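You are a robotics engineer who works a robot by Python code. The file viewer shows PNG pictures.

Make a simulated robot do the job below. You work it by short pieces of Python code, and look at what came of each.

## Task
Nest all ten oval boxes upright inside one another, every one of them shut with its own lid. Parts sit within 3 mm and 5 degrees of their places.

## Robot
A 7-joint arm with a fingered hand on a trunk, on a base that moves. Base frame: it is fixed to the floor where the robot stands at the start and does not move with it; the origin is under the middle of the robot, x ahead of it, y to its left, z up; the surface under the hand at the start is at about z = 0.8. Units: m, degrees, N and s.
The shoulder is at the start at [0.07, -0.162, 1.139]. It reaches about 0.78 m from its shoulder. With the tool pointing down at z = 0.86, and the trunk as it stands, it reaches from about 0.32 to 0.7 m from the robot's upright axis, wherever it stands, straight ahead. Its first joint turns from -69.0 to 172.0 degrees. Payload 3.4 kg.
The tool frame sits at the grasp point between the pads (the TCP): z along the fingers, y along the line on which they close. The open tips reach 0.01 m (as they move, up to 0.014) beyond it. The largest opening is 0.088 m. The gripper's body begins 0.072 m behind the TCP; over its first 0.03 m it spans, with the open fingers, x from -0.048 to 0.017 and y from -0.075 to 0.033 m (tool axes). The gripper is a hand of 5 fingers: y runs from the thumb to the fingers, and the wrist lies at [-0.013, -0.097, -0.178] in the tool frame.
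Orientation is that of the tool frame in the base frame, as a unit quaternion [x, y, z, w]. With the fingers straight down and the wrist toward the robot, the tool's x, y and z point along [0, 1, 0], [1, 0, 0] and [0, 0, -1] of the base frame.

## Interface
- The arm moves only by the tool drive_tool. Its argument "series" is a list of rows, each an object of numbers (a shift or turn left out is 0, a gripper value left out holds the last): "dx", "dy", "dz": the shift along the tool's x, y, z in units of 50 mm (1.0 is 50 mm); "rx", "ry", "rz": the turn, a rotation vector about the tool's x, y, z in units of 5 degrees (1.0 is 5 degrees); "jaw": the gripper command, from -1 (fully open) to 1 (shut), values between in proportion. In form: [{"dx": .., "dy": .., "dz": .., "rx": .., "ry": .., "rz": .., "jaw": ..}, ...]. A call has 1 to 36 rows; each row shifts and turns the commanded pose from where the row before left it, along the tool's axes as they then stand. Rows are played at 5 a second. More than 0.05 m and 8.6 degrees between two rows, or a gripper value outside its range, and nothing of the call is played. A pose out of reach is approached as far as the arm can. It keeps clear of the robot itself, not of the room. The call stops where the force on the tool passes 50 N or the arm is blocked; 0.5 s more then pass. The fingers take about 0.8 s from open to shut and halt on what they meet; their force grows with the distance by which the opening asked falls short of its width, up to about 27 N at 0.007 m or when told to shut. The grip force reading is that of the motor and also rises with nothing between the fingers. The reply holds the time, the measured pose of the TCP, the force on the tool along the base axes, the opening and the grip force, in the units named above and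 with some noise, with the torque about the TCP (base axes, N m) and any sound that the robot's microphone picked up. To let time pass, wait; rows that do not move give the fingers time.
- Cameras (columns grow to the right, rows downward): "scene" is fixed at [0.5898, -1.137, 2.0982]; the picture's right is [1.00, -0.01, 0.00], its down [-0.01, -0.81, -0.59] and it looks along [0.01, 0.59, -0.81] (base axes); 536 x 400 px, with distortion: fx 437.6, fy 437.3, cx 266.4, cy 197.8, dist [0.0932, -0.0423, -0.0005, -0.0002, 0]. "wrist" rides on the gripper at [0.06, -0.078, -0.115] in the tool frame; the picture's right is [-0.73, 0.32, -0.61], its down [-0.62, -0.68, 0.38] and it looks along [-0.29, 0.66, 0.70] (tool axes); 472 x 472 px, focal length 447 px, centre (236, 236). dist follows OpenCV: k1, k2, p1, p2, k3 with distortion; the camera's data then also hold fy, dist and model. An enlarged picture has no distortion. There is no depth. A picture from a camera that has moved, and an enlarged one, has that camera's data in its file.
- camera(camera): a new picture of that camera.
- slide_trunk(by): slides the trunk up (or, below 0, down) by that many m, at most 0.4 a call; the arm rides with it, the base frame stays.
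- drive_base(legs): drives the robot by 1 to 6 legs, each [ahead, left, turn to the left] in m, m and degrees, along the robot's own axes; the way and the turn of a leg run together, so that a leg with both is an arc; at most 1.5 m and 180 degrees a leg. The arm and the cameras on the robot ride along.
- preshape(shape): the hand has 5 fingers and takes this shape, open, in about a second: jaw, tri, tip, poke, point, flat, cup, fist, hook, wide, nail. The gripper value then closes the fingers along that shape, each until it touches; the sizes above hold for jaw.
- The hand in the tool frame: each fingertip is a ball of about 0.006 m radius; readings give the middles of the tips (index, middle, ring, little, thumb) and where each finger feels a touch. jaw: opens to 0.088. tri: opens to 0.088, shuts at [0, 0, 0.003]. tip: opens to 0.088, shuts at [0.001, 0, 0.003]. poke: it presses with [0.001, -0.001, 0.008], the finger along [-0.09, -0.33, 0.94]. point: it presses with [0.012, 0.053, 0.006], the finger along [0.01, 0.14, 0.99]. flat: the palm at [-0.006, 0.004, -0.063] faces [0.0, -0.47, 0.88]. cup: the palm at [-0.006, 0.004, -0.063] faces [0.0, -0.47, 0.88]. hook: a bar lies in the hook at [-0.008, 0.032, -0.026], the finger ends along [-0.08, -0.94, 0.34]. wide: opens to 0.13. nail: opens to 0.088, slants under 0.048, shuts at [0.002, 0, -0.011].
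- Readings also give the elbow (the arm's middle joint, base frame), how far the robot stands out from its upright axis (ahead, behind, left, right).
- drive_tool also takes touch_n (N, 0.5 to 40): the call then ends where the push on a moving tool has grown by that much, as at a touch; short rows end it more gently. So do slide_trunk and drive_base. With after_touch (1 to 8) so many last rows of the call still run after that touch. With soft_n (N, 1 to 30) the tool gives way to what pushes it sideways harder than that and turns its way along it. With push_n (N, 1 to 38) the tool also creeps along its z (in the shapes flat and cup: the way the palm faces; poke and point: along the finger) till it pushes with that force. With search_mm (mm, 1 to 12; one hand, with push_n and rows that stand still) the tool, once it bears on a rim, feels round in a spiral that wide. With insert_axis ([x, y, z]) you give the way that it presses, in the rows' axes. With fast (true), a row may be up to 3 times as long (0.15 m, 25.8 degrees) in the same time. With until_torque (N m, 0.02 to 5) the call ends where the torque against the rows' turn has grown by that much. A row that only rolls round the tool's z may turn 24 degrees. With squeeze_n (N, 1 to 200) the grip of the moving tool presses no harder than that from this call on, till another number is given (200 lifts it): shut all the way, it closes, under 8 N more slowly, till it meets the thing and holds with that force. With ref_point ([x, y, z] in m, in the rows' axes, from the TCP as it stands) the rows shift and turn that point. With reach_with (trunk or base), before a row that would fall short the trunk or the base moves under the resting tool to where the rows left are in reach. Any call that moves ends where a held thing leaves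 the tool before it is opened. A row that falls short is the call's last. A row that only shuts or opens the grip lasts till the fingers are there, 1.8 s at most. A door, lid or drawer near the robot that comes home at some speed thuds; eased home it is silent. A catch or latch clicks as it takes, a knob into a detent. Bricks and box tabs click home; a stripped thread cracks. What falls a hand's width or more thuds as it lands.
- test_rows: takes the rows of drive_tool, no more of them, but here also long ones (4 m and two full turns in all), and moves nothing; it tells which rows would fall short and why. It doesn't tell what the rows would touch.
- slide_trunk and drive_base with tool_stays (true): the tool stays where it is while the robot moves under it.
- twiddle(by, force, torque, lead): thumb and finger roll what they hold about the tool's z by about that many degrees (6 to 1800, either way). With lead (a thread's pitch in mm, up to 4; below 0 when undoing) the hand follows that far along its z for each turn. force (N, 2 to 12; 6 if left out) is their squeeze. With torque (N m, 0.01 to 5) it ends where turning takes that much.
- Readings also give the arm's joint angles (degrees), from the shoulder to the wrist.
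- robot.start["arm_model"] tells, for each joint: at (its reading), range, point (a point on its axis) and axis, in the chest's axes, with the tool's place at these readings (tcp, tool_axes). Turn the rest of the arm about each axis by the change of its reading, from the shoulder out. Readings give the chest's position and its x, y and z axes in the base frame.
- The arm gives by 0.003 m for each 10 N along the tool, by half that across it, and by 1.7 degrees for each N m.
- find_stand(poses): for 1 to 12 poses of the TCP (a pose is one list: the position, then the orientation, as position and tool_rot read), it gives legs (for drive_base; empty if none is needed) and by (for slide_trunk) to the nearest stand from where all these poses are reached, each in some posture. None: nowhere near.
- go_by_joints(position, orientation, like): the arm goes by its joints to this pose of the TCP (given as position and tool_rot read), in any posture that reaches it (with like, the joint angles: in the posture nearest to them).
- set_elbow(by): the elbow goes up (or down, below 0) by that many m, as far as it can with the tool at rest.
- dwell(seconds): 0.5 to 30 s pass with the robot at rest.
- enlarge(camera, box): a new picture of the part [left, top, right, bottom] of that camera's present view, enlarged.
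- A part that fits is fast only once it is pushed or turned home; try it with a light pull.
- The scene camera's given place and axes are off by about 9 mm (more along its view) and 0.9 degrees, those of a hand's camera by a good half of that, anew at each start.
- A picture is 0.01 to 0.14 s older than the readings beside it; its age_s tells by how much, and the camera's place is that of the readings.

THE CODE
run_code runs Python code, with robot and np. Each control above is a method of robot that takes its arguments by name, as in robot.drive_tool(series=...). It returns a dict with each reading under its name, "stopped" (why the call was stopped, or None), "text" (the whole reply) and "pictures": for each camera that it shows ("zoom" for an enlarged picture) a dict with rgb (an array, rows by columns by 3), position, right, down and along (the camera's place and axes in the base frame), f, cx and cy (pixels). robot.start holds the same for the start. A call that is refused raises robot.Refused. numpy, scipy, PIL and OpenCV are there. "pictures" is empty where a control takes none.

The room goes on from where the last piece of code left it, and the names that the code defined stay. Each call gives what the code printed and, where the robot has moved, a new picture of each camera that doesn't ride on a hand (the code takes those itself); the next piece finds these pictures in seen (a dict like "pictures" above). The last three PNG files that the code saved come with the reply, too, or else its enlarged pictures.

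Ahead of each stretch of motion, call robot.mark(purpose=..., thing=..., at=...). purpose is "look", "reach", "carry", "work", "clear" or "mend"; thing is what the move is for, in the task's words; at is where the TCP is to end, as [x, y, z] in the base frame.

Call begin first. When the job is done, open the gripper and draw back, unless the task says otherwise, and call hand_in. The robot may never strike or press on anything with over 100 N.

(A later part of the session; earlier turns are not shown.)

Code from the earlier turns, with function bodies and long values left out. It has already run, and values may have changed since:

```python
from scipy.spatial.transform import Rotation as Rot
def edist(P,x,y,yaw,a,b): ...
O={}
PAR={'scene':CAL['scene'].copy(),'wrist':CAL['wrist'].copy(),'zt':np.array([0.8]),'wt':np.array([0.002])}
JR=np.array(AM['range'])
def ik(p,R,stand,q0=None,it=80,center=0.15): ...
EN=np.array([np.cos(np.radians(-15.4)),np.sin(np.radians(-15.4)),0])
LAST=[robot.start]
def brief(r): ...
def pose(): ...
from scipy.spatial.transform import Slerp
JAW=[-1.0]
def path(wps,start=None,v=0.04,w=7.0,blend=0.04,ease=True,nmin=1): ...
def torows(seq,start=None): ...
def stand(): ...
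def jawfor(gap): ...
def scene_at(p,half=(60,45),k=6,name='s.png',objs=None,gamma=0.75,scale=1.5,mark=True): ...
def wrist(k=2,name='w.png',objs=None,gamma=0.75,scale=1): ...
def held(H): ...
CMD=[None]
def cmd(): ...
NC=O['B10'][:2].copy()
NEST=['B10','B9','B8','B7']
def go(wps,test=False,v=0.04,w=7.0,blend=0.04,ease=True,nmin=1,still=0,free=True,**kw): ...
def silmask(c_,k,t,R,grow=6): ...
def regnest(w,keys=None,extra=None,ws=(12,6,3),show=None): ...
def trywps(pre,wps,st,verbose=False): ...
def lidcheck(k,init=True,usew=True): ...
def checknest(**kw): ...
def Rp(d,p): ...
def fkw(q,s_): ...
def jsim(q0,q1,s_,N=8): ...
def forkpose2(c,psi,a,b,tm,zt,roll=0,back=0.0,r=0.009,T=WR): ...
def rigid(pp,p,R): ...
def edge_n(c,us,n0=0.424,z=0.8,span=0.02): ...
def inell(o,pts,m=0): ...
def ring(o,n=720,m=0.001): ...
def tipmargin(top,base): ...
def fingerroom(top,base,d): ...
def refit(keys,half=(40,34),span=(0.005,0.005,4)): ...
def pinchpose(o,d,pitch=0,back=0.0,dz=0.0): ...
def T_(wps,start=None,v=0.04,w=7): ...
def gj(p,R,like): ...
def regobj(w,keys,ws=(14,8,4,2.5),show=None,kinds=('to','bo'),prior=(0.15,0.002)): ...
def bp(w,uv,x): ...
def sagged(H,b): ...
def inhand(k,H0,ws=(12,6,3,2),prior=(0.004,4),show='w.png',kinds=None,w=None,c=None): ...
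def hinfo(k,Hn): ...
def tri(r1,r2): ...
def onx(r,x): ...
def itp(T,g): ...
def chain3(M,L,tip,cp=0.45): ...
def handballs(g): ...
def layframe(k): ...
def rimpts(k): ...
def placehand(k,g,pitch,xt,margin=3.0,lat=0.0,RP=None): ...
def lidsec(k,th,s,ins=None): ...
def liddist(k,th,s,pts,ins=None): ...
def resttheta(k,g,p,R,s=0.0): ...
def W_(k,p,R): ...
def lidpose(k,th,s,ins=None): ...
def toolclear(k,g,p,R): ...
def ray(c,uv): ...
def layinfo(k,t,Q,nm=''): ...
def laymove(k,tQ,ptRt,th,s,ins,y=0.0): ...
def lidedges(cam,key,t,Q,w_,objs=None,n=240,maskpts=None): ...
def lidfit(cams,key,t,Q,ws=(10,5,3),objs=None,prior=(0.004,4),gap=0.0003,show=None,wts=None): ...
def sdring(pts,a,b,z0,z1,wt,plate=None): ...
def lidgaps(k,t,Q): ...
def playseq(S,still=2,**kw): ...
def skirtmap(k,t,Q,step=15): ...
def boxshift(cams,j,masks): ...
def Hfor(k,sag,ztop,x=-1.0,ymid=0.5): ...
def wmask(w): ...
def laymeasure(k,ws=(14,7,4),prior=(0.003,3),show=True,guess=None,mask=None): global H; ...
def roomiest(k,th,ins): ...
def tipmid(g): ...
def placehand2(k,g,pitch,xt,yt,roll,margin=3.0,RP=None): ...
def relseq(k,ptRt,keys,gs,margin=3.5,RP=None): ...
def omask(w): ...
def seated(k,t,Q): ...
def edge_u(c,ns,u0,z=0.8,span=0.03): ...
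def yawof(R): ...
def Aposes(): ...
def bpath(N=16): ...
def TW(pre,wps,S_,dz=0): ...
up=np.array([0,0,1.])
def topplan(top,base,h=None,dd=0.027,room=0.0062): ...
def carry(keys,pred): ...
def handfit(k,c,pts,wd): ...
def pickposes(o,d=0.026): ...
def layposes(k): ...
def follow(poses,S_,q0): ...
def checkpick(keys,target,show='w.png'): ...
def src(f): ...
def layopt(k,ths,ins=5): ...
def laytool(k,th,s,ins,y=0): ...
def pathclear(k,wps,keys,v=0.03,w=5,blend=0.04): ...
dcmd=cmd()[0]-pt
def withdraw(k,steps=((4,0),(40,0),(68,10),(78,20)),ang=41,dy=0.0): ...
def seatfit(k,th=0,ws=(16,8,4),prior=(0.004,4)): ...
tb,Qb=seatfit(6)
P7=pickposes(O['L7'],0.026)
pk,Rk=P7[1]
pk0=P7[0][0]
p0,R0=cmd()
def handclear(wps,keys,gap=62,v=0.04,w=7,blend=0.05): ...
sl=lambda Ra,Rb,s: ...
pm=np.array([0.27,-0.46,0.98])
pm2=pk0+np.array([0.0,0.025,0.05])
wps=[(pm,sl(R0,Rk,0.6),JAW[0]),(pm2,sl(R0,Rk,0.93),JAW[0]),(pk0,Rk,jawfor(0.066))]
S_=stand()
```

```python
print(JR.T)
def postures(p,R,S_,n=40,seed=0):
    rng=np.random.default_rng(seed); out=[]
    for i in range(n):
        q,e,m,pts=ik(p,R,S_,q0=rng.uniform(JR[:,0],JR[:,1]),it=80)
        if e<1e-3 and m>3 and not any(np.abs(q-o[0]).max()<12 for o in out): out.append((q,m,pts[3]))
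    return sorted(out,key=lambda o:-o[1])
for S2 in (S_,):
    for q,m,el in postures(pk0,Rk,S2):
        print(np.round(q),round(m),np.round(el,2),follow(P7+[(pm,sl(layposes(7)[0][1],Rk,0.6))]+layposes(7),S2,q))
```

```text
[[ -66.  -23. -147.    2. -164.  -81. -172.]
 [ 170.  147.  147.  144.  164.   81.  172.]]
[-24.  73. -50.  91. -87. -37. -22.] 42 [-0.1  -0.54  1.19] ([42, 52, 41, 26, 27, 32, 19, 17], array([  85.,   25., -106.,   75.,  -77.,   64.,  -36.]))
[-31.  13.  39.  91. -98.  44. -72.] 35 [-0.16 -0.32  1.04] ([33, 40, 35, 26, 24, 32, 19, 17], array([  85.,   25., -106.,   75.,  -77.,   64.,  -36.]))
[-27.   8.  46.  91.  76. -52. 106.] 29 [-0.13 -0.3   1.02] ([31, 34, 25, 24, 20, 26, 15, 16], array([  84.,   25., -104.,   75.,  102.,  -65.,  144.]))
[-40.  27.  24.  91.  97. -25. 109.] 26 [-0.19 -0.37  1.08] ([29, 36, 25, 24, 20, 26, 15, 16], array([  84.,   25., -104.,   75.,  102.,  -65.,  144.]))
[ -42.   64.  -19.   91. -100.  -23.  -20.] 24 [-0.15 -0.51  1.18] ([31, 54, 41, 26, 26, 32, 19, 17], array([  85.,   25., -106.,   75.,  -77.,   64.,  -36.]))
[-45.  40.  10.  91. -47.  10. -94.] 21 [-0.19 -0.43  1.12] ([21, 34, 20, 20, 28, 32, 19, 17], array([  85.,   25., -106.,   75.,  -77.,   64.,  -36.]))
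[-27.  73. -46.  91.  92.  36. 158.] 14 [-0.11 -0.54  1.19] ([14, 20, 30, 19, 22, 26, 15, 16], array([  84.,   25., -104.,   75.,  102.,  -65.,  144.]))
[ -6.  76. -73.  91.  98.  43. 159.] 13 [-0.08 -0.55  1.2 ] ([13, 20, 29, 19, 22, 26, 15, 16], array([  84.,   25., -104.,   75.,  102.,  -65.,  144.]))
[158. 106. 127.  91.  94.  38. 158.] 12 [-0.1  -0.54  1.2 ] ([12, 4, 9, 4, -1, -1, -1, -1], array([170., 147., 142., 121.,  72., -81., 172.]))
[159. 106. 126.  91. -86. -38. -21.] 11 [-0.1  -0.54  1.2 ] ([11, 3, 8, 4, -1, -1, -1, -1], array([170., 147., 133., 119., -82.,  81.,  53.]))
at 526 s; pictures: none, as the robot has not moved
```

```python
qn=np.array(LAST[0]['joint angles']); q7=ik(pk0,Rk,S_,q0=[-24,73,-50,91,-87,-37,-22])[0]
jsim(qn,q7,S_,N=10)
for pm_,f in (([0.36,-0.42,1.0],0.5),([0.33,-0.48,0.98],0.6),([0.30,-0.42,0.96],0.7),([0.36,-0.36,1.0],0.7)):
    wps=[(np.array(pm_),sl(R0,Rk,f),JAW[0]),(pk0+[0.02,0.02,0.07],sl(R0,Rk,0.95),JAW[0]),(pk0,Rk,jawfor(0.066))]
    print(pm_,T_(wps+[P7[1],P7[2]]))
```

```text
tcp n 0.550 u -0.098 z 1.005 zax [ 0.01  0.77 -0.64] yaw -119 wrist [ 0.55 -0.17  1.19] elbow [ 0.37 -0.33  1.31]
  tcp n 0.537 u -0.096 z 0.954 zax [ 0.11  0.86 -0.5 ] yaw -133 wrist [ 0.53 -0.2   1.13] elbow [ 0.36 -0.35  1.26]
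  tcp n 0.522 u -0.106 z 0.909 zax [ 0.25  0.89 -0.38] yaw -153 wrist [ 0.5  -0.23  1.07] elbow [ 0.34 -0.38  1.21]
  tcp n 0.506 u -0.130 z 0.870 zax [ 0.41  0.86 -0.29] yaw -177 wrist [ 0.46 -0.26  1.01] elbow [ 0.31 -0.41  1.17]
  tcp n 0.487 u -0.168 z 0.835 zax [ 0.58  0.78 -0.23] yaw 163 wrist [ 0.41 -0.3   0.97] elbow [ 0.27 -0.44  1.14]
  tcp n 0.462 u -0.219 z 0.807 zax [ 0.73  0.65 -0.2 ] yaw 147 wrist [ 0.36 -0.34  0.94] elbow [ 0.22 -0.46  1.12]
  tcp n 0.431 u -0.280 z 0.788 zax [ 0.84  0.5  -0.19] yaw 136 wrist [ 0.3  -0.37  0.92] elbow [ 0.18 -0.48  1.12]
  tcp n 0.395 u -0.345 z 0.782 zax [ 0.92  0.35 -0.16] yaw 128 wrist [ 0.25 -0.41  0.91] elbow [ 0.14 -0.5   1.13]
  tcp n 0.357 u -0.409 z 0.790 zax [ 0.97  0.21 -0.13] yaw 123 wrist [ 0.2  -0.45  0.91] elbow [ 0.1  -0.52  1.14]
  tcp n 0.322 u -0.467 z 0.813 zax [ 0.99  0.11 -0.07] yaw 122 wrist [ 0.15 -0.48  0.92] elbow [ 0.08 -0.54  1.17]
  tcp n 0.294 u -0.514 z 0.848 zax [1.   0.06 0.  ] yaw 78 wrist [ 0.12 -0.51  0.94] elbow [ 0.06 -0.55  1.2 ]
[0.36, -0.42, 1.0] (19, 'would fall short: row 10 (row 10: joint 5 at its end (1 is at the shoulder); short by 0.024 m and 4.0 degrees; another posture of the arm reaches the last pose; with reac')
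[0.33, -0.48, 0.98] (18, 'would fall short: row 10 (row 10: joint 5 at its end (1 is at the shoulder); short by 0.034 m and 6.0 degrees; another posture of the arm reaches the last pose; with reac')
[0.3, -0.42, 0.96] (20, 'every row is in reach')
[0.36, -0.36, 1.0] (22, 'every row is in reach')
at 526 s; pictures: scene
```

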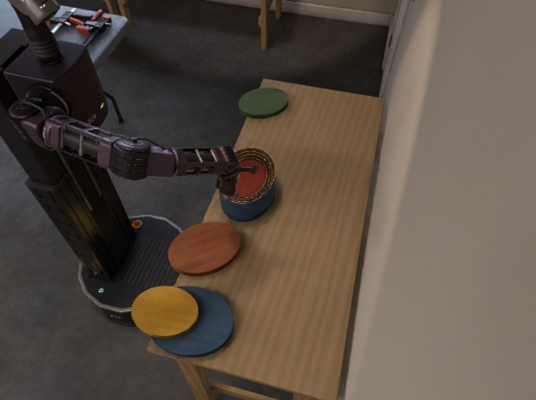

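```python
for pm_,f in (([0.30,-0.42,0.97],0.7),([0.30,-0.40,0.97],0.72),([0.32,-0.38,0.98],0.7)):
    wps=[(np.array(pm_),sl(R0,Rk,f),JAW[0]),(pk0+[0.01,0.025,0.05],sl(R0,Rk,0.97),JAW[0]),(pk0,Rk,jawfor(0.066))]
    go(wps+[P7[1],P7[2]],test=True,blend=0.06); print(handclear(wps,['B10','L9','L7','L10'],blend=0.06)); print(follow([(p0,R0)]+[w[:2] for w in wps]+P7[1:],S_,qn))
```

```text
22 every row is in reach
[52, 60, 74, 93, 114, 118, 113, 108, 102, 93, 88, 75, 55, 39, 32, 35, 38, 40]
([18, -1, 22, 32, 40, 35], array([ -31.,   24.,   31.,  103., -114.,   40.,  -40.]))
22 every row is in reach
[52, 57, 69, 85, 103, 119, 114, 110, 104, 97, 89, 85, 76, 56, 40, 33, 36, 38, 40]
([18, -1, 24, 32, 40, 35], array([ -31.,   24.,   31.,  103., -114.,   40.,  -40.]))
23 every row is in reach
[52, 57, 67, 82, 98, 116, 120, 115, 109, 102, 93, 85, 79, 58, 42, 33, 35, 38, 40]
([18, 0, 22, 32, 40, 35], array([ -31.,   24.,   31.,  103., -114.,   40.,  -40.]))
at 526 s; pictures: scene
```

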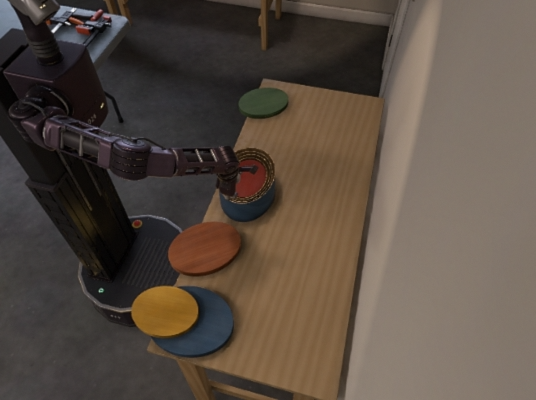

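```python
res=[]
for pm_ in ([0.34,-0.44,0.96],[0.36,-0.42,0.96],[0.32,-0.44,0.94],[0.34,-0.40,0.95],[0.3,-0.44,0.93]):
  for f,pit in((0.62,8),(0.7,10),(0.78,8)):
    Rm=Rp(73.6+f*(-11.8-73.6),pit)
    wps=[(np.array(pm_),Rm,JAW[0]),(pk0+[0.01,0.025,0.045],sl(R0,Rk,0.97),JAW[0]),(pk0,Rk,jawfor(0.066))]
    st=cmd(); rows=torows(path(wps+[P7[1],P7[2]],start=st,blend=0.06),st); tx=robot.test_rows(series=rows[:36])['text'][:60]
    print(pm_,f,pit,len(rows),tx.split('\n')[0],min(handclear(wps,['B10','L9','L7','L10'],blend=0.06)),follow([(p0,R0)]+[w[:2] for w in wps],S_,qn))
```

```text
[0.34, -0.44, 0.96] 0.62 8 21 every row is in reach 27 ([18, 29, 16, 30], array([-36.,  19.,  33.,  91., -93.,  36., -70.]))
[0.34, -0.44, 0.96] 0.7 10 22 every row is in reach 27 ([18, 16, 18, 31], array([-35.,  18.,  34.,  91., -94.,  37., -71.]))
[0.34, -0.44, 0.96] 0.78 8 23 every row is in reach 26 ([18, 7, 21, 32], array([-34.,  17.,  35.,  91., -95.,  39., -71.]))
[0.36, -0.42, 0.96] 0.62 8 22 every row is in reach 27 ([18, 27, 16, 30], array([-36.,  19.,  33.,  91., -93.,  36., -70.]))
[0.36, -0.42, 0.96] 0.7 10 23 every row is in reach 27 ([18, 16, 18, 31], array([-35.,  18.,  34.,  91., -94.,  37., -71.]))
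[0.36, -0.42, 0.96] 0.78 8 24 every row is in reach 27 ([18, 6, 21, 32], array([-34.,  17.,  35.,  91., -95.,  39., -71.]))
[0.32, -0.44, 0.94] 0.62 8 21 every row is in reach 27 ([18, 27, 17, 31], array([-35.,  18.,  33.,  91., -93.,  37., -70.]))
[0.32, -0.44, 0.94] 0.7 10 21 every row is in reach 27 ([18, 13, 19, 32], array([-34.,  17.,  34.,  91., -94.,  38., -71.]))
[0.32, -0.44, 0.94] 0.78 8 22 every row is in reach 27 ([18, 9, 22, 32], array([-34.,  16.,  35.,  91., -95.,  39., -71.]))
[0.34, -0.4, 0.95] 0.62 8 22 every row is in reach 28 ([18, 19, 19, 31], array([-35.,  17.,  34.,  91., -94.,  38., -71.]))
[0.34, -0.4, 0.95] 0.7 10 22 every row is in reach 29 ([18, 9, 20, 32], array([-34.,  17.,  35.,  91., -95.,  38., -71.]))
[0.34, -0.4, 0.95] 0.78 8 23 every row is in reach 29 ([18, 3, 23, 32], array([-34.,  16.,  35.,  91., -95.,  39., -71.]))
[0.3, -0.44, 0.93] 0.62 8 20 every row is in reach 28 ([18, 26, 18, 31], array([-35.,  18.,  34.,  91., -94.,  37., -71.]))
[0.3, -0.44, 0.93] 0.7 10 21 every row is in reach 28 ([18, 13, 21, 32], array([-34.,  17.,  35.,  91., -95.,  39., -71.]))
[0.3, -0.44, 0.93] 0.78 8 22 every row is in reach 28 ([18, 11, 23, 32], array([-34.,  16.,  36.,  91., -95.,  39., -71.]))
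at 526 s; pictures: scene
```

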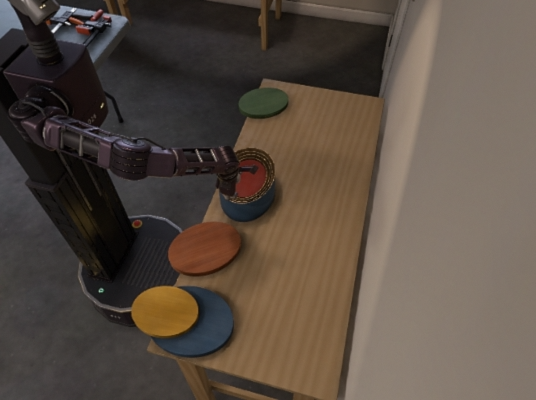

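```python
Rm=Rp(73.6+0.64*(-11.8-73.6),8)
wps=[(np.array([0.32,-0.44,0.96]),Rm,JAW[0]),(pk0+[0.0,0.025,0.045],sl(R0,Rk,0.97),JAW[0]),(pk0,Rk,jawfor(0.066))]
go(wps+[P7[1],P7[2]],test=True,blend=0.06); print(handclear(wps,['B10','L9','L7','L10'],blend=0.06))
robot.mark(purpose='reach',thing='lid 7',at=[float(x) for x in pk])
r=go(wps,blend=0.06,still=2)
pt,Rt=checkpick(['L7','L10'],pk0)
```

```text
21 every row is in reach
[51, 59, 74, 94, 116, 110, 104, 98, 90, 82, 74, 57, 42, 33, 35, 41, 40, 40]
t 532.0 stop None p [0.1462, -0.5742, 0.8481] yaw -5.8 zaxis [ 0.98  -0.201  0.004] F [-0.8, -1.0, -0.4] T [0.02, -0.01, 0.01] gap 0.0656 ff 0.0
   q [-47.1, 49.8, 1.0, 92.4, -142.5, -7.9, 9.7] base [-0.0241, -0.0937, -15.2] chest [-0.029, -0.0954, 1.2984] {'mean force': [0.18, 0.17, -0.04], "joints allow a turn about the tool's z of": [70.0, -130.0]}
   rows 20 err mm [-0.7 -0.2  0.4] deg [-0.02 -0.23  0.24]
reg deg [ 0.01  0.09 -0.03] mm [-1.  -1.4 -0.9] inl 128 / 132
true - target (tool axes) [ 0.4  0.8 -2.4] [-0.06 -0.01  0.14]
at 532 s; pictures: scene, w.png
```

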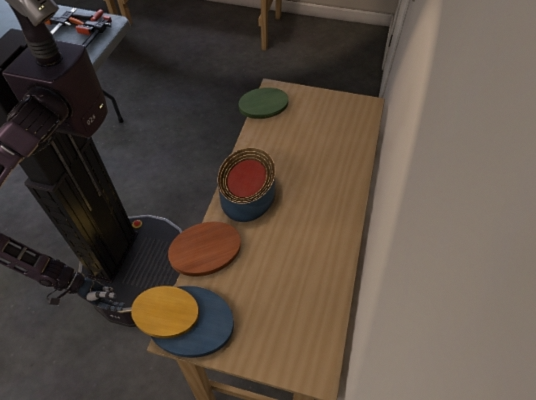

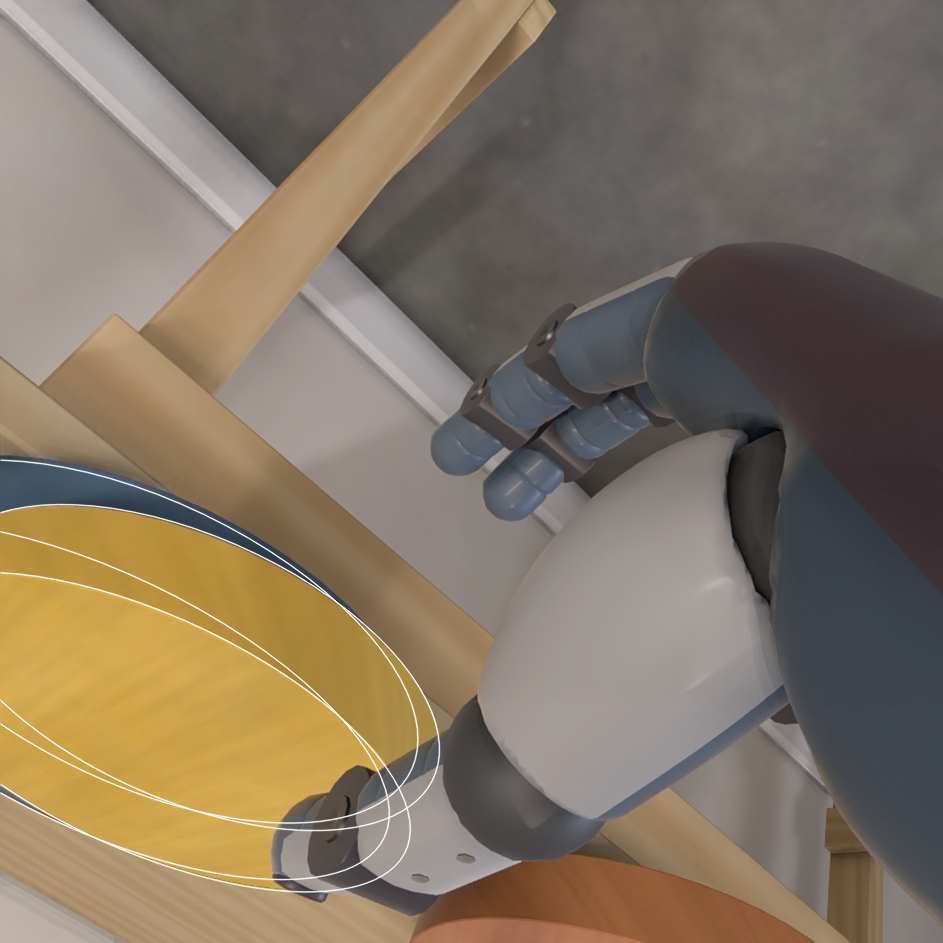

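```python
checknest(); print(O['L6'])
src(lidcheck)
```

```text
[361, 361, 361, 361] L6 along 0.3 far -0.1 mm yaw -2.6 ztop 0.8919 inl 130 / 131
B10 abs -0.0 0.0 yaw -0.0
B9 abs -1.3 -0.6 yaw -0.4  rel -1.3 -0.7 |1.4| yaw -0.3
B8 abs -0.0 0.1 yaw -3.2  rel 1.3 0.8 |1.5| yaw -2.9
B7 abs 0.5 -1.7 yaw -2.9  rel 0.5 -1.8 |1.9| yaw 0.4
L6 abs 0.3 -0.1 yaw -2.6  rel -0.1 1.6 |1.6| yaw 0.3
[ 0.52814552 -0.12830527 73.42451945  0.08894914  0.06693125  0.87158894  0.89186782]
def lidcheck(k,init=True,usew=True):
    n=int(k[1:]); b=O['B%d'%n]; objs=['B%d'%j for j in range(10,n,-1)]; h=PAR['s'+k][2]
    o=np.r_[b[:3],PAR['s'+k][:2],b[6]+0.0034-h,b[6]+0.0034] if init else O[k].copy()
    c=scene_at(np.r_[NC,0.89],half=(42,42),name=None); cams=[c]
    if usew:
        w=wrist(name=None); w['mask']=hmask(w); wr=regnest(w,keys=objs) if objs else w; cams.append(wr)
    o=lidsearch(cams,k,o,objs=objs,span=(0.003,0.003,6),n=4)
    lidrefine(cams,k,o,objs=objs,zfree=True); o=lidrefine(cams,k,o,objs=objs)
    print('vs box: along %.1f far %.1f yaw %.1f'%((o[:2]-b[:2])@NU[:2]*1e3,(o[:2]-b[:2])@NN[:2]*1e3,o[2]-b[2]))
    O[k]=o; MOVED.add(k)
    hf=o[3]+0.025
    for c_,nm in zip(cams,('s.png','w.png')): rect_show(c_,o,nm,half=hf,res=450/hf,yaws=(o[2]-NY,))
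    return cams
at 532 s; pictures: s.png
```

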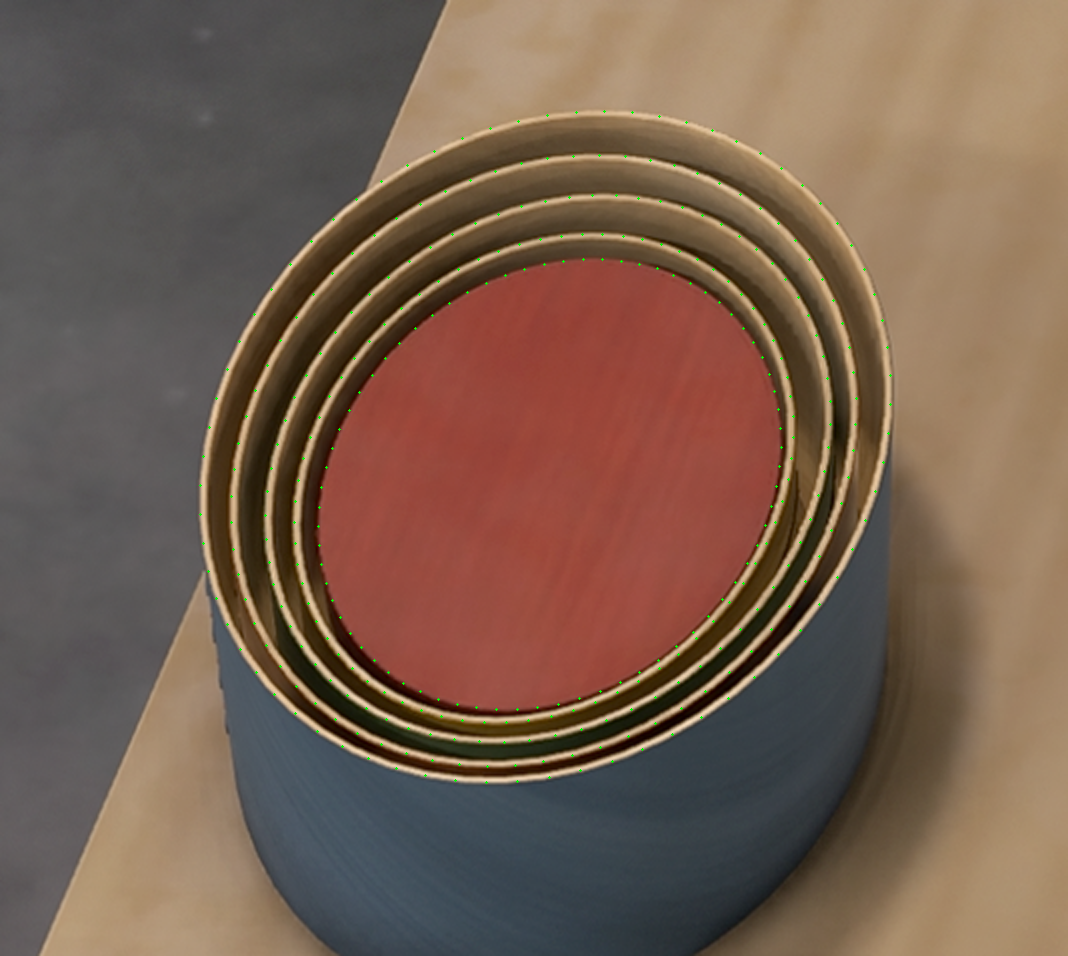

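```python
pc=cmd()[0]; r=go([(pk+(pc-pt)*0.8,Rk,jawfor(0.054))],v=0.014,still=2)
pt,Rt=checkpick(['L7','L10'],pk)
```

```text
t 534.1 stop None p [0.2175, -0.5879, 0.8462] yaw 0.0 zaxis [ 0.979 -0.205  0.   ] F [-0.9, 1.1, -0.6] T [0.0, -0.02, 0.03] gap 0.0536 ff 0.1
   q [-31.5, 51.0, -6.3, 88.5, -140.3, -0.3, 9.2] base [-0.0241, -0.0937, -15.2] chest [-0.0287, -0.0955, 1.2984] {'mean force': [-0.18, -0.03, -0.13], "joints allow a turn about the tool's z of": [70.0, -130.0]}
   rows 10 err mm [0.4 0.6 0.7] deg [-0.   -0.    0.01]
reg deg [ 0.03 -0.07  0.04] mm [ 0.9  0.1 -2.4] inl 124 / 146
true - target (tool axes) [-0.2  1.3  1.9] [-0.03 -0.01  0.19]
at 534 s; pictures: scene, w.png
```

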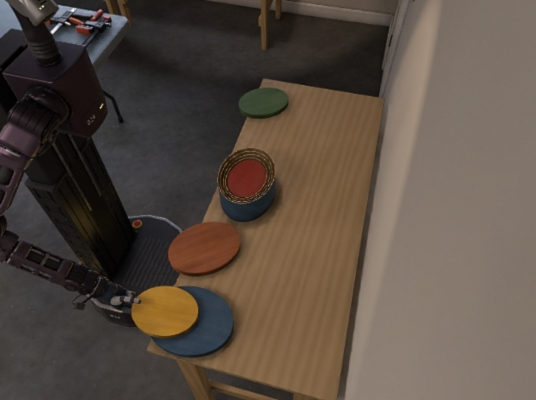

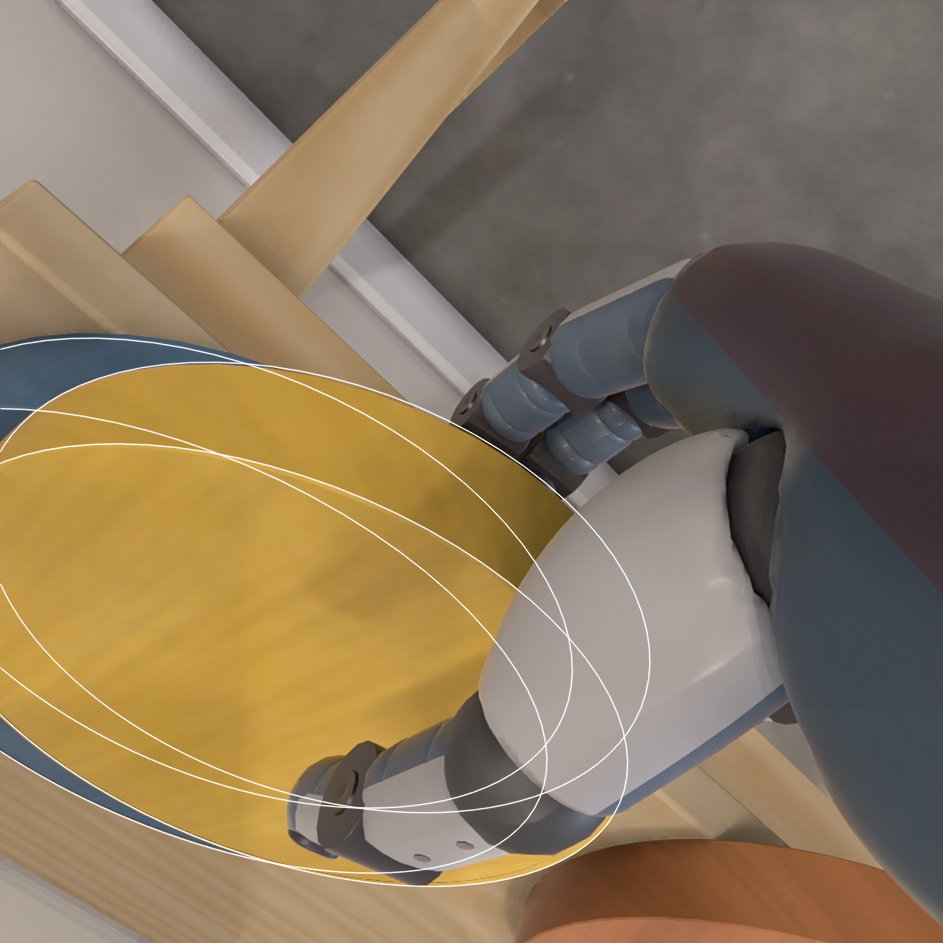

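```python
r=robot.drive_tool(series=[dict(jaw=jawfor(g)) for g in(.036,.022,.012)]+[dict(jaw=1),dict(jaw=1)]); JAW[0]=1; brief(r); print(r['fingertips'])
H=Hfor(7,9,-26); layopt(7,(11,12,13,14,15))
```

```text
t 537.0 stop None p [0.218, -0.5877, 0.8466] yaw -12.2 zaxis [ 0.979 -0.204  0.009] F [-0.6, 0.8, 3.2] T [-0.03, -0.44, 0.03] gap 0.0093 ff 27.0
   q [-31.2, 51.0, -6.7, 88.1, -140.3, -1.1, 9.2] base [-0.0241, -0.0937, -15.2] chest [-0.0289, -0.095, 1.2984] {'mean force': [0.14, 0.04, 0.53], 'touch': [[0.0066, 0.0193, -0.0235], [-0.006, 0.0015, 0.0], None, None, [-0.0005, -0.0019, -0.0001]], "joints allow a turn about the tool's z of": [70.0, -130.0]}
[[0.0046, 0.0055, 0.0016], [-0.0075, 0.0055, -0.0006], [-0.0208, -0.0059, -0.0538], [-0.0304, -0.006, -0.0575], [0.0001, -0.0061, -0.0003]]
11 (-2.4, 2) (array([ 2.4, -1. , -0. ]), np.float64(1.95)) [('B7', 1.5, [98.0, -0.0, 890.0]), ('B8', 1.3, [38.0, 71.0, 902.0])] pitch 2.0
12 (1.3, 2) (array([ 1.6, -0.3, -0.3]), np.float64(1.53)) [('B7', 1.5, [98.0, 0.0, 890.0]), ('B8', 1.4, [43.0, 69.0, 902.0])] pitch 3.0
13 (5.2, 2) (array([ 1.6, -0.3, -0.3]), np.float64(1.53)) [('B7', 1.5, [98.0, -0.0, 890.0]), ('B8', 1.4, [48.0, 67.0, 901.0])] pitch 4.0
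14 (9.1, 2) (array([ 1.6, -0.3, -0.3]), np.float64(1.55)) [('B7', 1.5, [98.0, 0.0, 890.0]), ('B8', 1.4, [51.0, 66.0, 902.0])] pitch 5.0
15 (13.1, 2) (array([ 1.6, -0.3, -0.3]), np.float64(1.54)) [('B7', 1.5, [98.0, -0.0, 890.0]), ('B8', 1.4, [54.0, 65.0, 902.0])] pitch 6.0
at 537 s; pictures: scene
```

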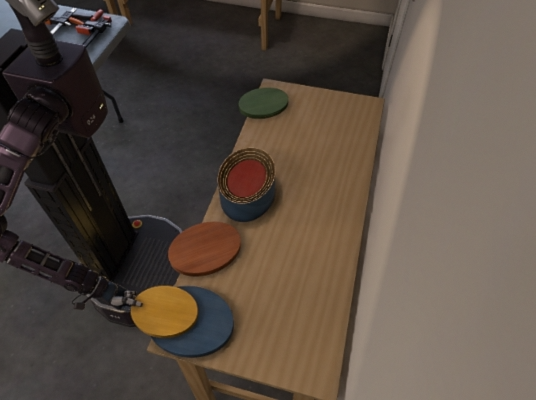

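```python
p0,R0=cmd(); pl,Rl=laytool(7,13.5,2,-15); ph=pl+0.045*up
Rm=sl(R0,Rl,0.42); pm=p0+0.42*(ph-p0); pm[2]=ph[2]-0.005
go([(p0+0.06*up,R0),(pm,Rm),(ph,Rl),(pl,Rl)],test=True,v=0.03,w=5)
print(follow([(p0,R0),(p0+0.06*up,R0),(pm,Rm),(ph,Rl),(pl,Rl)]+layposes(7)[1:],stand(),LAST[0]['joint angles']))
robot.mark(purpose='carry',thing='lid 7',at=[float(x) for x in laytool(7,13.5,2,5)[0]])
r=go([(p0+0.06*up,R0)],v=0.009,still=2); print(r['fingertips'])
def hangfit(k,ws=(24,12,5)):
    global H
    w=wrist(name=None); w['mask']=wmask(w); t0,Q0=held(H); c=scene_at(t0,half=(48,44),name=None)
    tb,Qb=lidfit([c,w],'L%d'%k,t0,Q0,ws=ws,prior=(0.005,5),gap=0.001,show=['s.png','w.png']); p,R=pose(); H=(R.T@(tb-p),R.T@Qb); hinfo('L%d'%k,H); return c,w
c,w=hangfit(7)
```

```text
24 every row is in reach
([35, 32, 23, 25, 32, 32, 18, 16], array([  85.,   24., -106.,   74.,  -76.,   65.,  -37.]))
t 539.2 stop None p [0.2184, -0.5885, 0.9047] yaw 174.2 zaxis [ 0.98  -0.201 -0.004] F [0.5, -0.1, 0.3] T [0.0, 0.04, 0.0] gap 0.0083 ff 27.0
   q [-42.0, 52.2, 8.3, 102.4, -138.9, 9.7, 9.7] base [-0.0241, -0.0937, -15.2] chest [-0.0286, -0.0956, 1.2984] {'mean force': [-0.13, -0.26, -0.39], 'touch': [[0.0059, 0.0026, 0.0025], [-0.0038, 0.0035, 0.0035], None, None, [0.0004, -0.0009, -0.0001]], "joints allow a turn about the tool's z of": [90.0, -150.0]}
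   rows 11 err mm [ 1.1 -0.4 -1.3] deg [0.02 0.23 0.23]
[[0.0061, 0.0077, 0.0013], [-0.0068, 0.0074, -0.0004], [-0.0212, -0.0046, -0.0548], [-0.0308, -0.0052, -0.0592], [0.0005, -0.0048, 0.0002]]
lidfit [('s', 'far', 125, -0.0, 0.2), ('s', 'in', 84, 0.0, 0.3), ('s', 'bo', 84, -0.0, 0.2), ('w', 'far', 113, 0.0, 0.3), ('w', 'in', 42, -0.9, 1.8), ('w', 'bo', 33, 0.2, 0.2)] gap [-0.8  0.7  1. ]
in hand: apex top [ -0.5  -2.8 -26.5] sag 7.4 yaw 3.1 roll 1.6
at 539 s; pictures: scene, s.png, w.png
```

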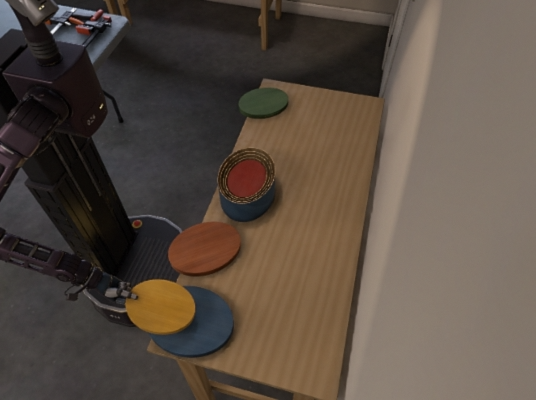

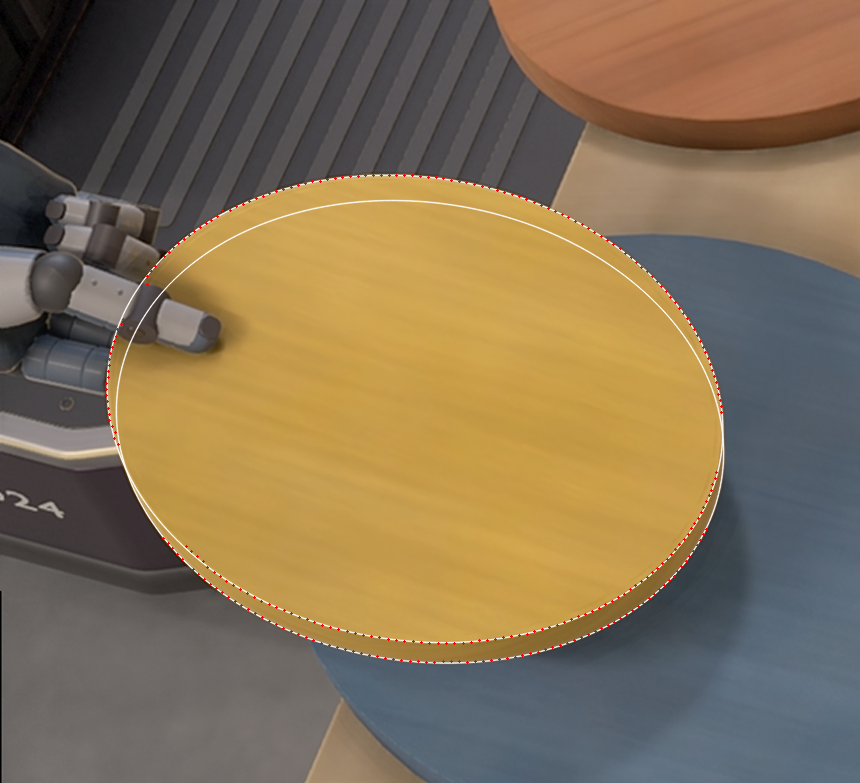

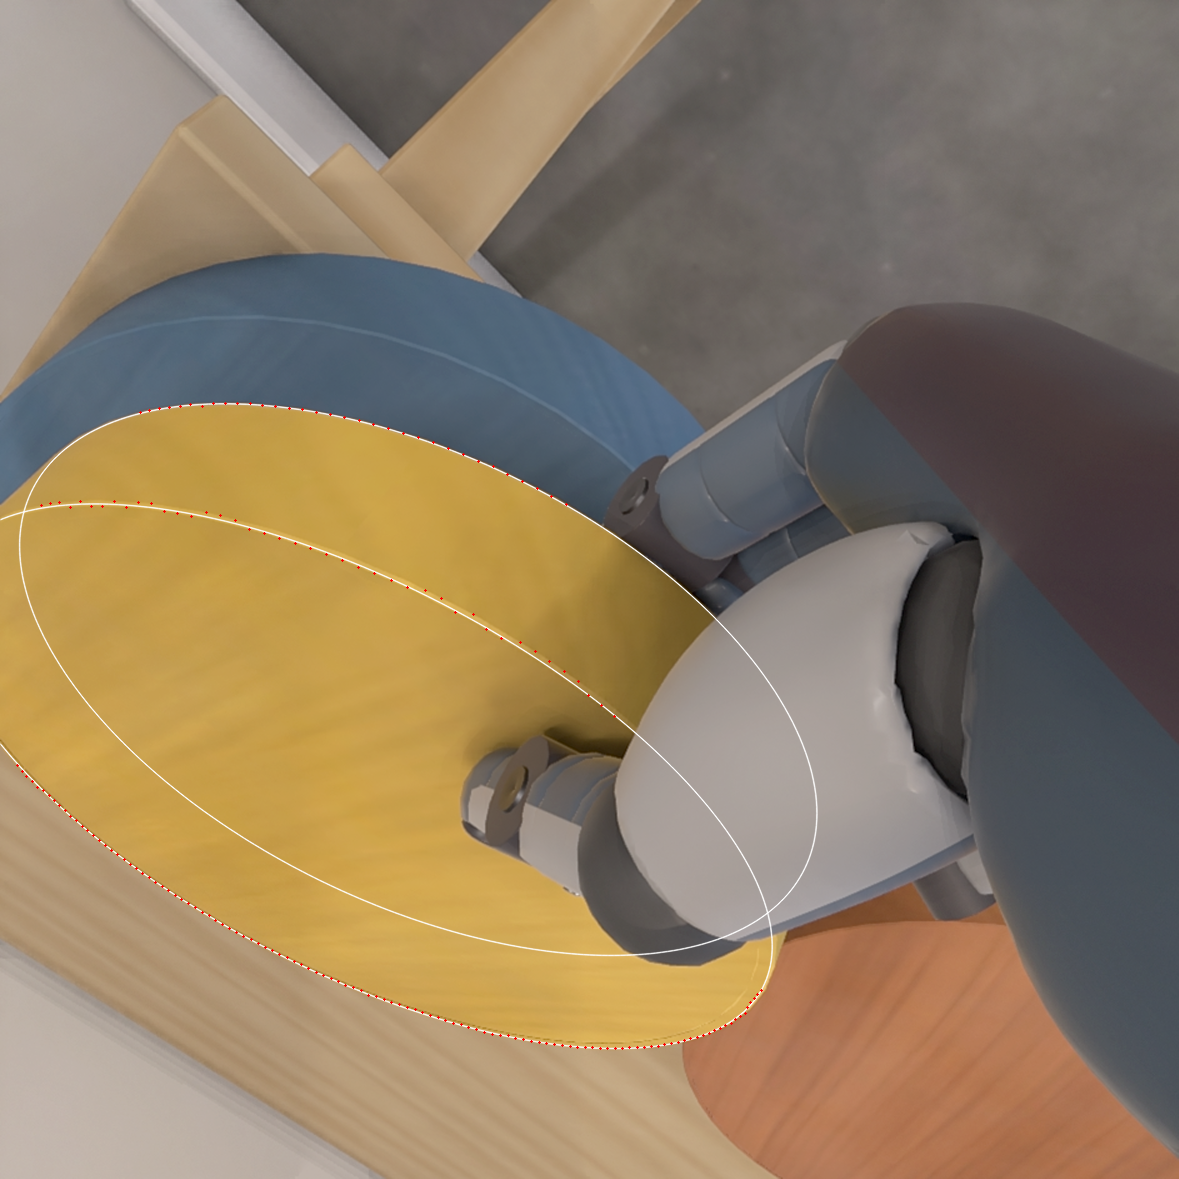

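```python
layopt(7,(12,12.5,13,13.5))
p0,R0=cmd(); pl,Rl=laytool(7,13,1.8,-17,y=-0.3); ph=pl+0.04*up
Rm=sl(R0,Rl,0.42); pm=p0+0.42*(ph-p0); pm[2]=ph[2]-0.005
wps=[(pm,Rm),(ph,Rl),(pl,Rl)]; go(wps,test=True,v=0.028,w=4.5); cl=pathclear(7,wps,['B10','L9','L10'],v=0.028,w=4.5); print(cl)
assert min(cl[:-5])>25
r=go(wps,v=0.028,w=4.5,still=2); print(r['fingertips'])
tQ,ptRt,wr,c=laymeasure(7,ws=(26,14,7,4),prior=(0.005,5))
```

```text
12 (4.9, 2) (array([ 1.6, -0.3, -0.3]), np.float64(1.53)) [('B7', 1.5, [98.0, 0.0, 890.0]), ('B8', 1.4, [43.0, 69.0, 902.0])] pitch 4.7
12.5 (6.8, 2) (array([ 1.6, -0.3, -0.3]), np.float64(1.53)) [('B7', 1.5, [98.0, 0.0, 890.0]), ('B8', 1.4, [46.0, 68.0, 901.0])] pitch 5.2
13 (8.7, 2) (array([ 1.6, -0.3, -0.3]), np.float64(1.53)) [('B7', 1.5, [98.0, -0.0, 890.0]), ('B8', 1.4, [48.0, 67.0, 901.0])] pitch 5.7
13.5 (10.7, 2) (array([ 1.6, -0.3, -0.3]), np.float64(1.54)) [('B7', 1.5, [98.0, 0.0, 890.0]), ('B8', 1.4, [49.0, 67.0, 902.0])] pitch 6.2
24 every row is in reach
[40, 52, 63, 74, 87, 97, 107, 118, 95, 73, 53, 42, 41, 40, 40, 39, 39, 39, 38, 38, 33, 21, 5, 0]
t 545.6 stop None p [0.5086, -0.1916, 0.9721] yaw -97.0 zaxis [ 0.241  0.965 -0.101] F [0.1, 0.0, -0.8] T [-0.07, -0.02, 0.0] gap 0.0073 ff 27.4
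   q [47.3, 19.8, -52.1, 66.5, -91.5, 66.7, -68.0] base [-0.0241, -0.0937, -15.2] chest [-0.0258, -0.0946, 1.2973] {'mean force': [-0.07, -0.12, -0.45], 'touch': [[0.0062, 0.0029, 0.0031], [-0.0055, 0.0032, 0.0031], None, None, [-0.0005, -0.0012, 0.0003]], "joints allow a turn about the tool's z of": [30.0, -70.0]}
   rows 26 err mm [ 1.6 -1.2 -0.1] deg [-0.05  0.12 -0.48]
[[0.0056, 0.0064, 0.0013], [-0.0081, 0.0058, 0.0002], [-0.0212, -0.0046, -0.0548], [-0.0308, -0.0052, -0.0592], [-0.0008, -0.0044, -0.0002]]
reg deg [-0.03  0.06  0.04] mm [ 0.8 -0.  -1. ] inl 330 / 352
lidfit [('s', 'far', 112, -0.2, 0.4), ('s', 'in', 83, -0.0, 0.2), ('s', 'bo', 68, -0.2, 0.2), ('w', 'far', 108, 0.0, 0.2), ('w', 'in', 41, 0.7, 0.8), ('w', 'bo', 32, -0.8, 0.8)] gap [ 0.1 -0.2 -0. ]
guess tilt 13.2 roll 0.1 yaw -0.3 | far corner s 0.8 y -1.6 over rim 15.6 | near bottom x -97.4 y -0.6 z 955.9
both tilt 14.1 roll -1.7 yaw 0.1 | far corner s 0.6 y 0.8 over rim 14.1 | near bottom x -96.7 y 0.5 z 957.8
in hand: apex top [ -2.3  -4.8 -25.6] sag 8.3 yaw 2.8 roll -0.4
true-cmd [-0.8 -0.1 -0.9] hand clear (29.0, 1) [('B7', 13.8, [98.0, 7.0, 908.0]), ('B8', 9.3, [100.0, 23.0, 901.0])]
at 546 s; pictures: scene, s.png, w.png
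```

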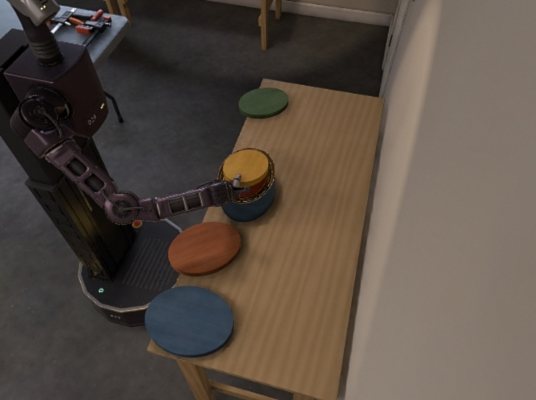

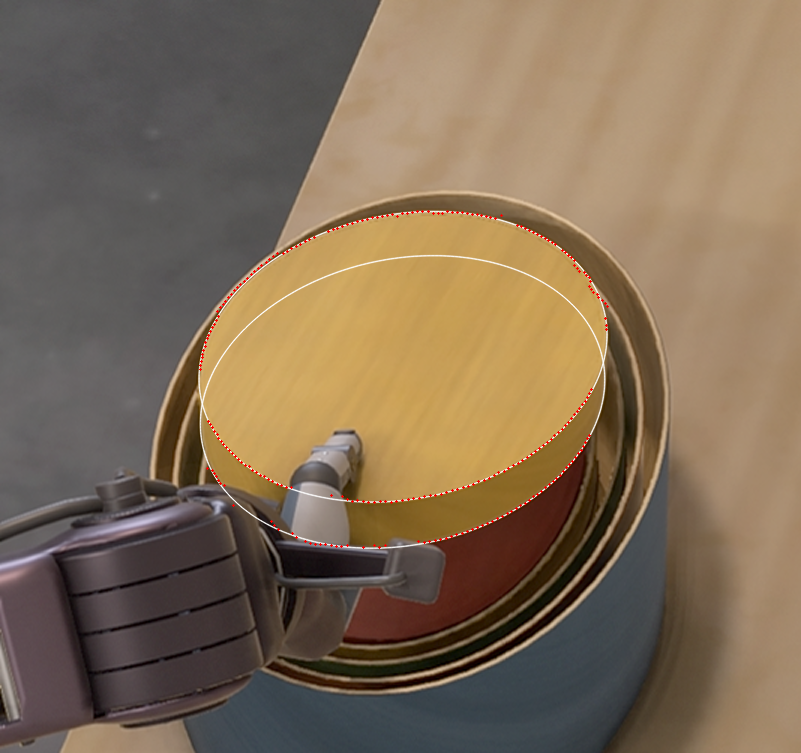

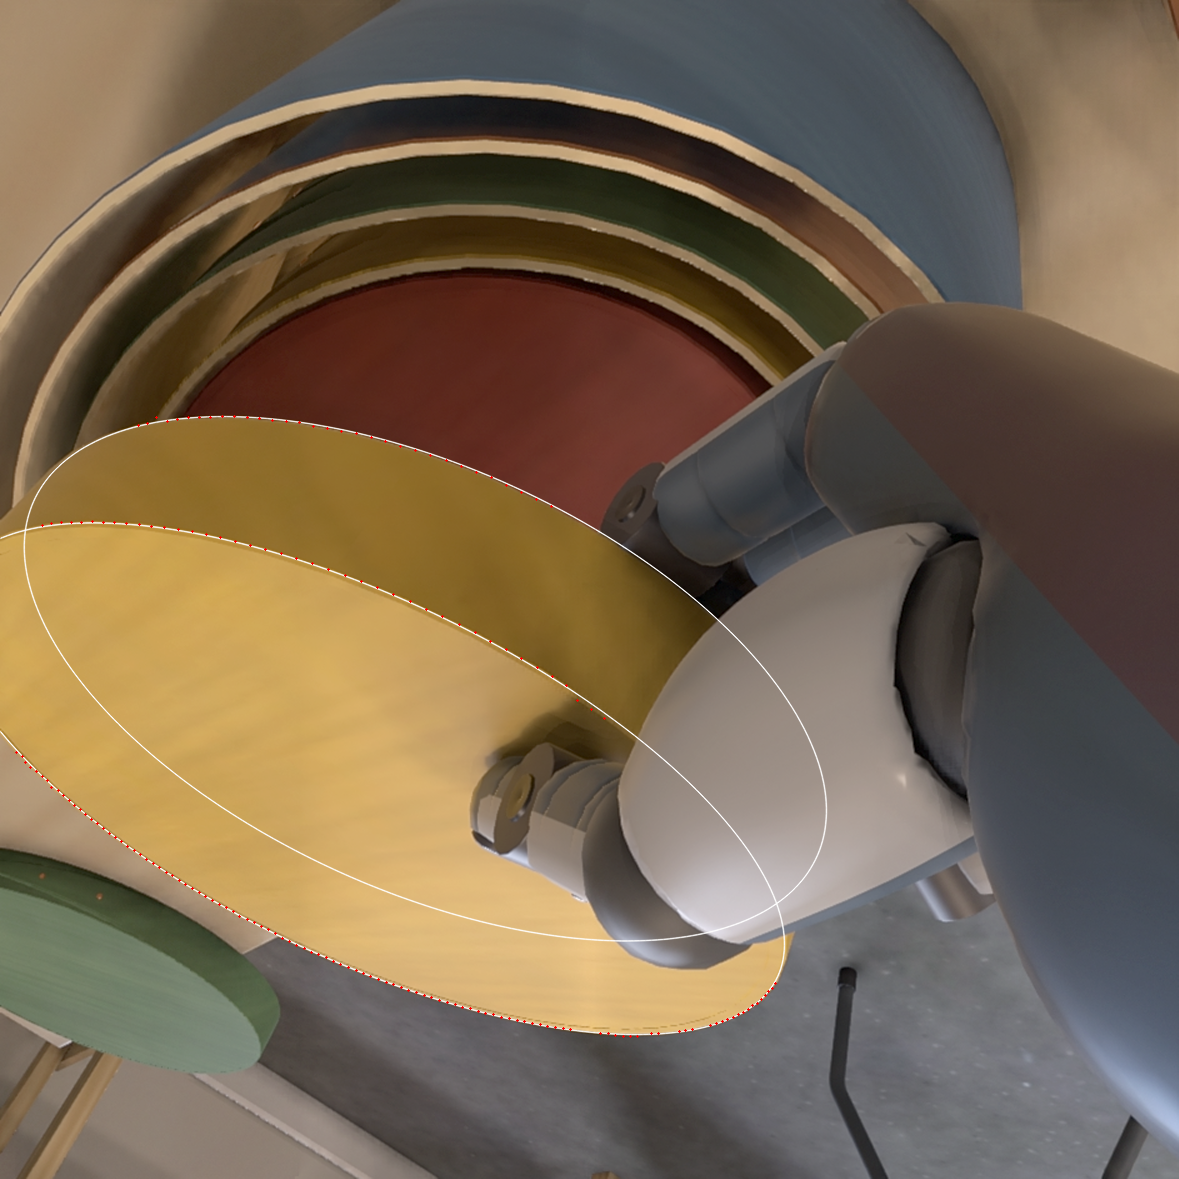

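```python
pc,Rc,pn,Rn=laymove(7,tQ,ptRt,13,1.8,-5,y=-0.4); print(toolclear(7,4,pn,Rn))
print(T_([(pc,Rc)]+layposes(7)[1:]))
r=go([(pc,Rc)],v=0.004,w=1.2,still=2); print(r['fingertips'])
tQ,ptRt,wr,c=laymeasure(7,ws=(14,7,4),prior=(0.003,3))
```

```text
(16.0, 2)
(8, 'every row is in reach')
t 547.3 stop None p [0.5097, -0.1917, 0.9595] yaw -113.9 zaxis [ 0.243  0.967 -0.077] F [-0.2, 0.1, -0.8] T [-0.04, 0.0, 0.04] gap 0.0073 ff 27.3
   q [46.8, 18.2, -51.5, 61.9, -89.6, 66.7, -71.3] base [-0.0241, -0.0937, -15.2] chest [-0.0257, -0.0945, 1.2973] {'mean force': [0.4, 0.16, -0.73], 'touch': [[0.0062, 0.0031, 0.0035], [-0.0076, 0.003, 0.0032], [-0.0234, 0.0092, -0.0308], None, [-0.001, -0.0016, 0.0001]], "joints allow a turn about the tool's z of": [20.0, -70.0]}
   rows 8 err mm [ 0.1 -0.  -0.2] deg [ 0.07 -0.2   0.1 ]
[[0.0056, 0.0064, 0.0013], [-0.0081, 0.0058, 0.0002], [-0.0212, -0.0046, -0.0548], [-0.0308, -0.0052, -0.0592], [-0.0008, -0.0044, -0.0002]]
reg deg [-0.07  0.09  0.08] mm [-0.3 -0.2 -1.7] inl 302 / 327
lidfit [('s', 'far', 114, -0.1, 0.2), ('s', 'in', 82, -0.2, 0.2), ('s', 'bo', 72, -0.1, 0.2), ('w', 'far', 112, 0.0, 0.2), ('w', 'in', 41, 0.7, 0.7), ('w', 'bo', 32, -0.6, 0.6)] gap [ 0.  -0.1  0. ]
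guess tilt 12.8 roll -0.2 yaw 0.0 | far corner s 1.7 y -0.6 over rim 5.7 | near bottom x -96.7 y -0.7 z 944.8
both tilt 12.5 roll 0.3 yaw 0.0 | far corner s 2.0 y 0.5 over rim 6.7 | near bottom x -96.7 y 0.5 z 944.7
in hand: apex top [ -3.4  -4.6 -25.6] sag 8.0 yaw 2.8 roll 0.1
true-cmd [-0.7 -0.5 -0.6] hand clear (15.9, 2) [('B7', 7.0, [96.0, -1.0, 895.0]), ('B8', 3.8, [94.0, 34.0, 901.0])]
at 547 s; pictures: scene, s.png, w.png
```

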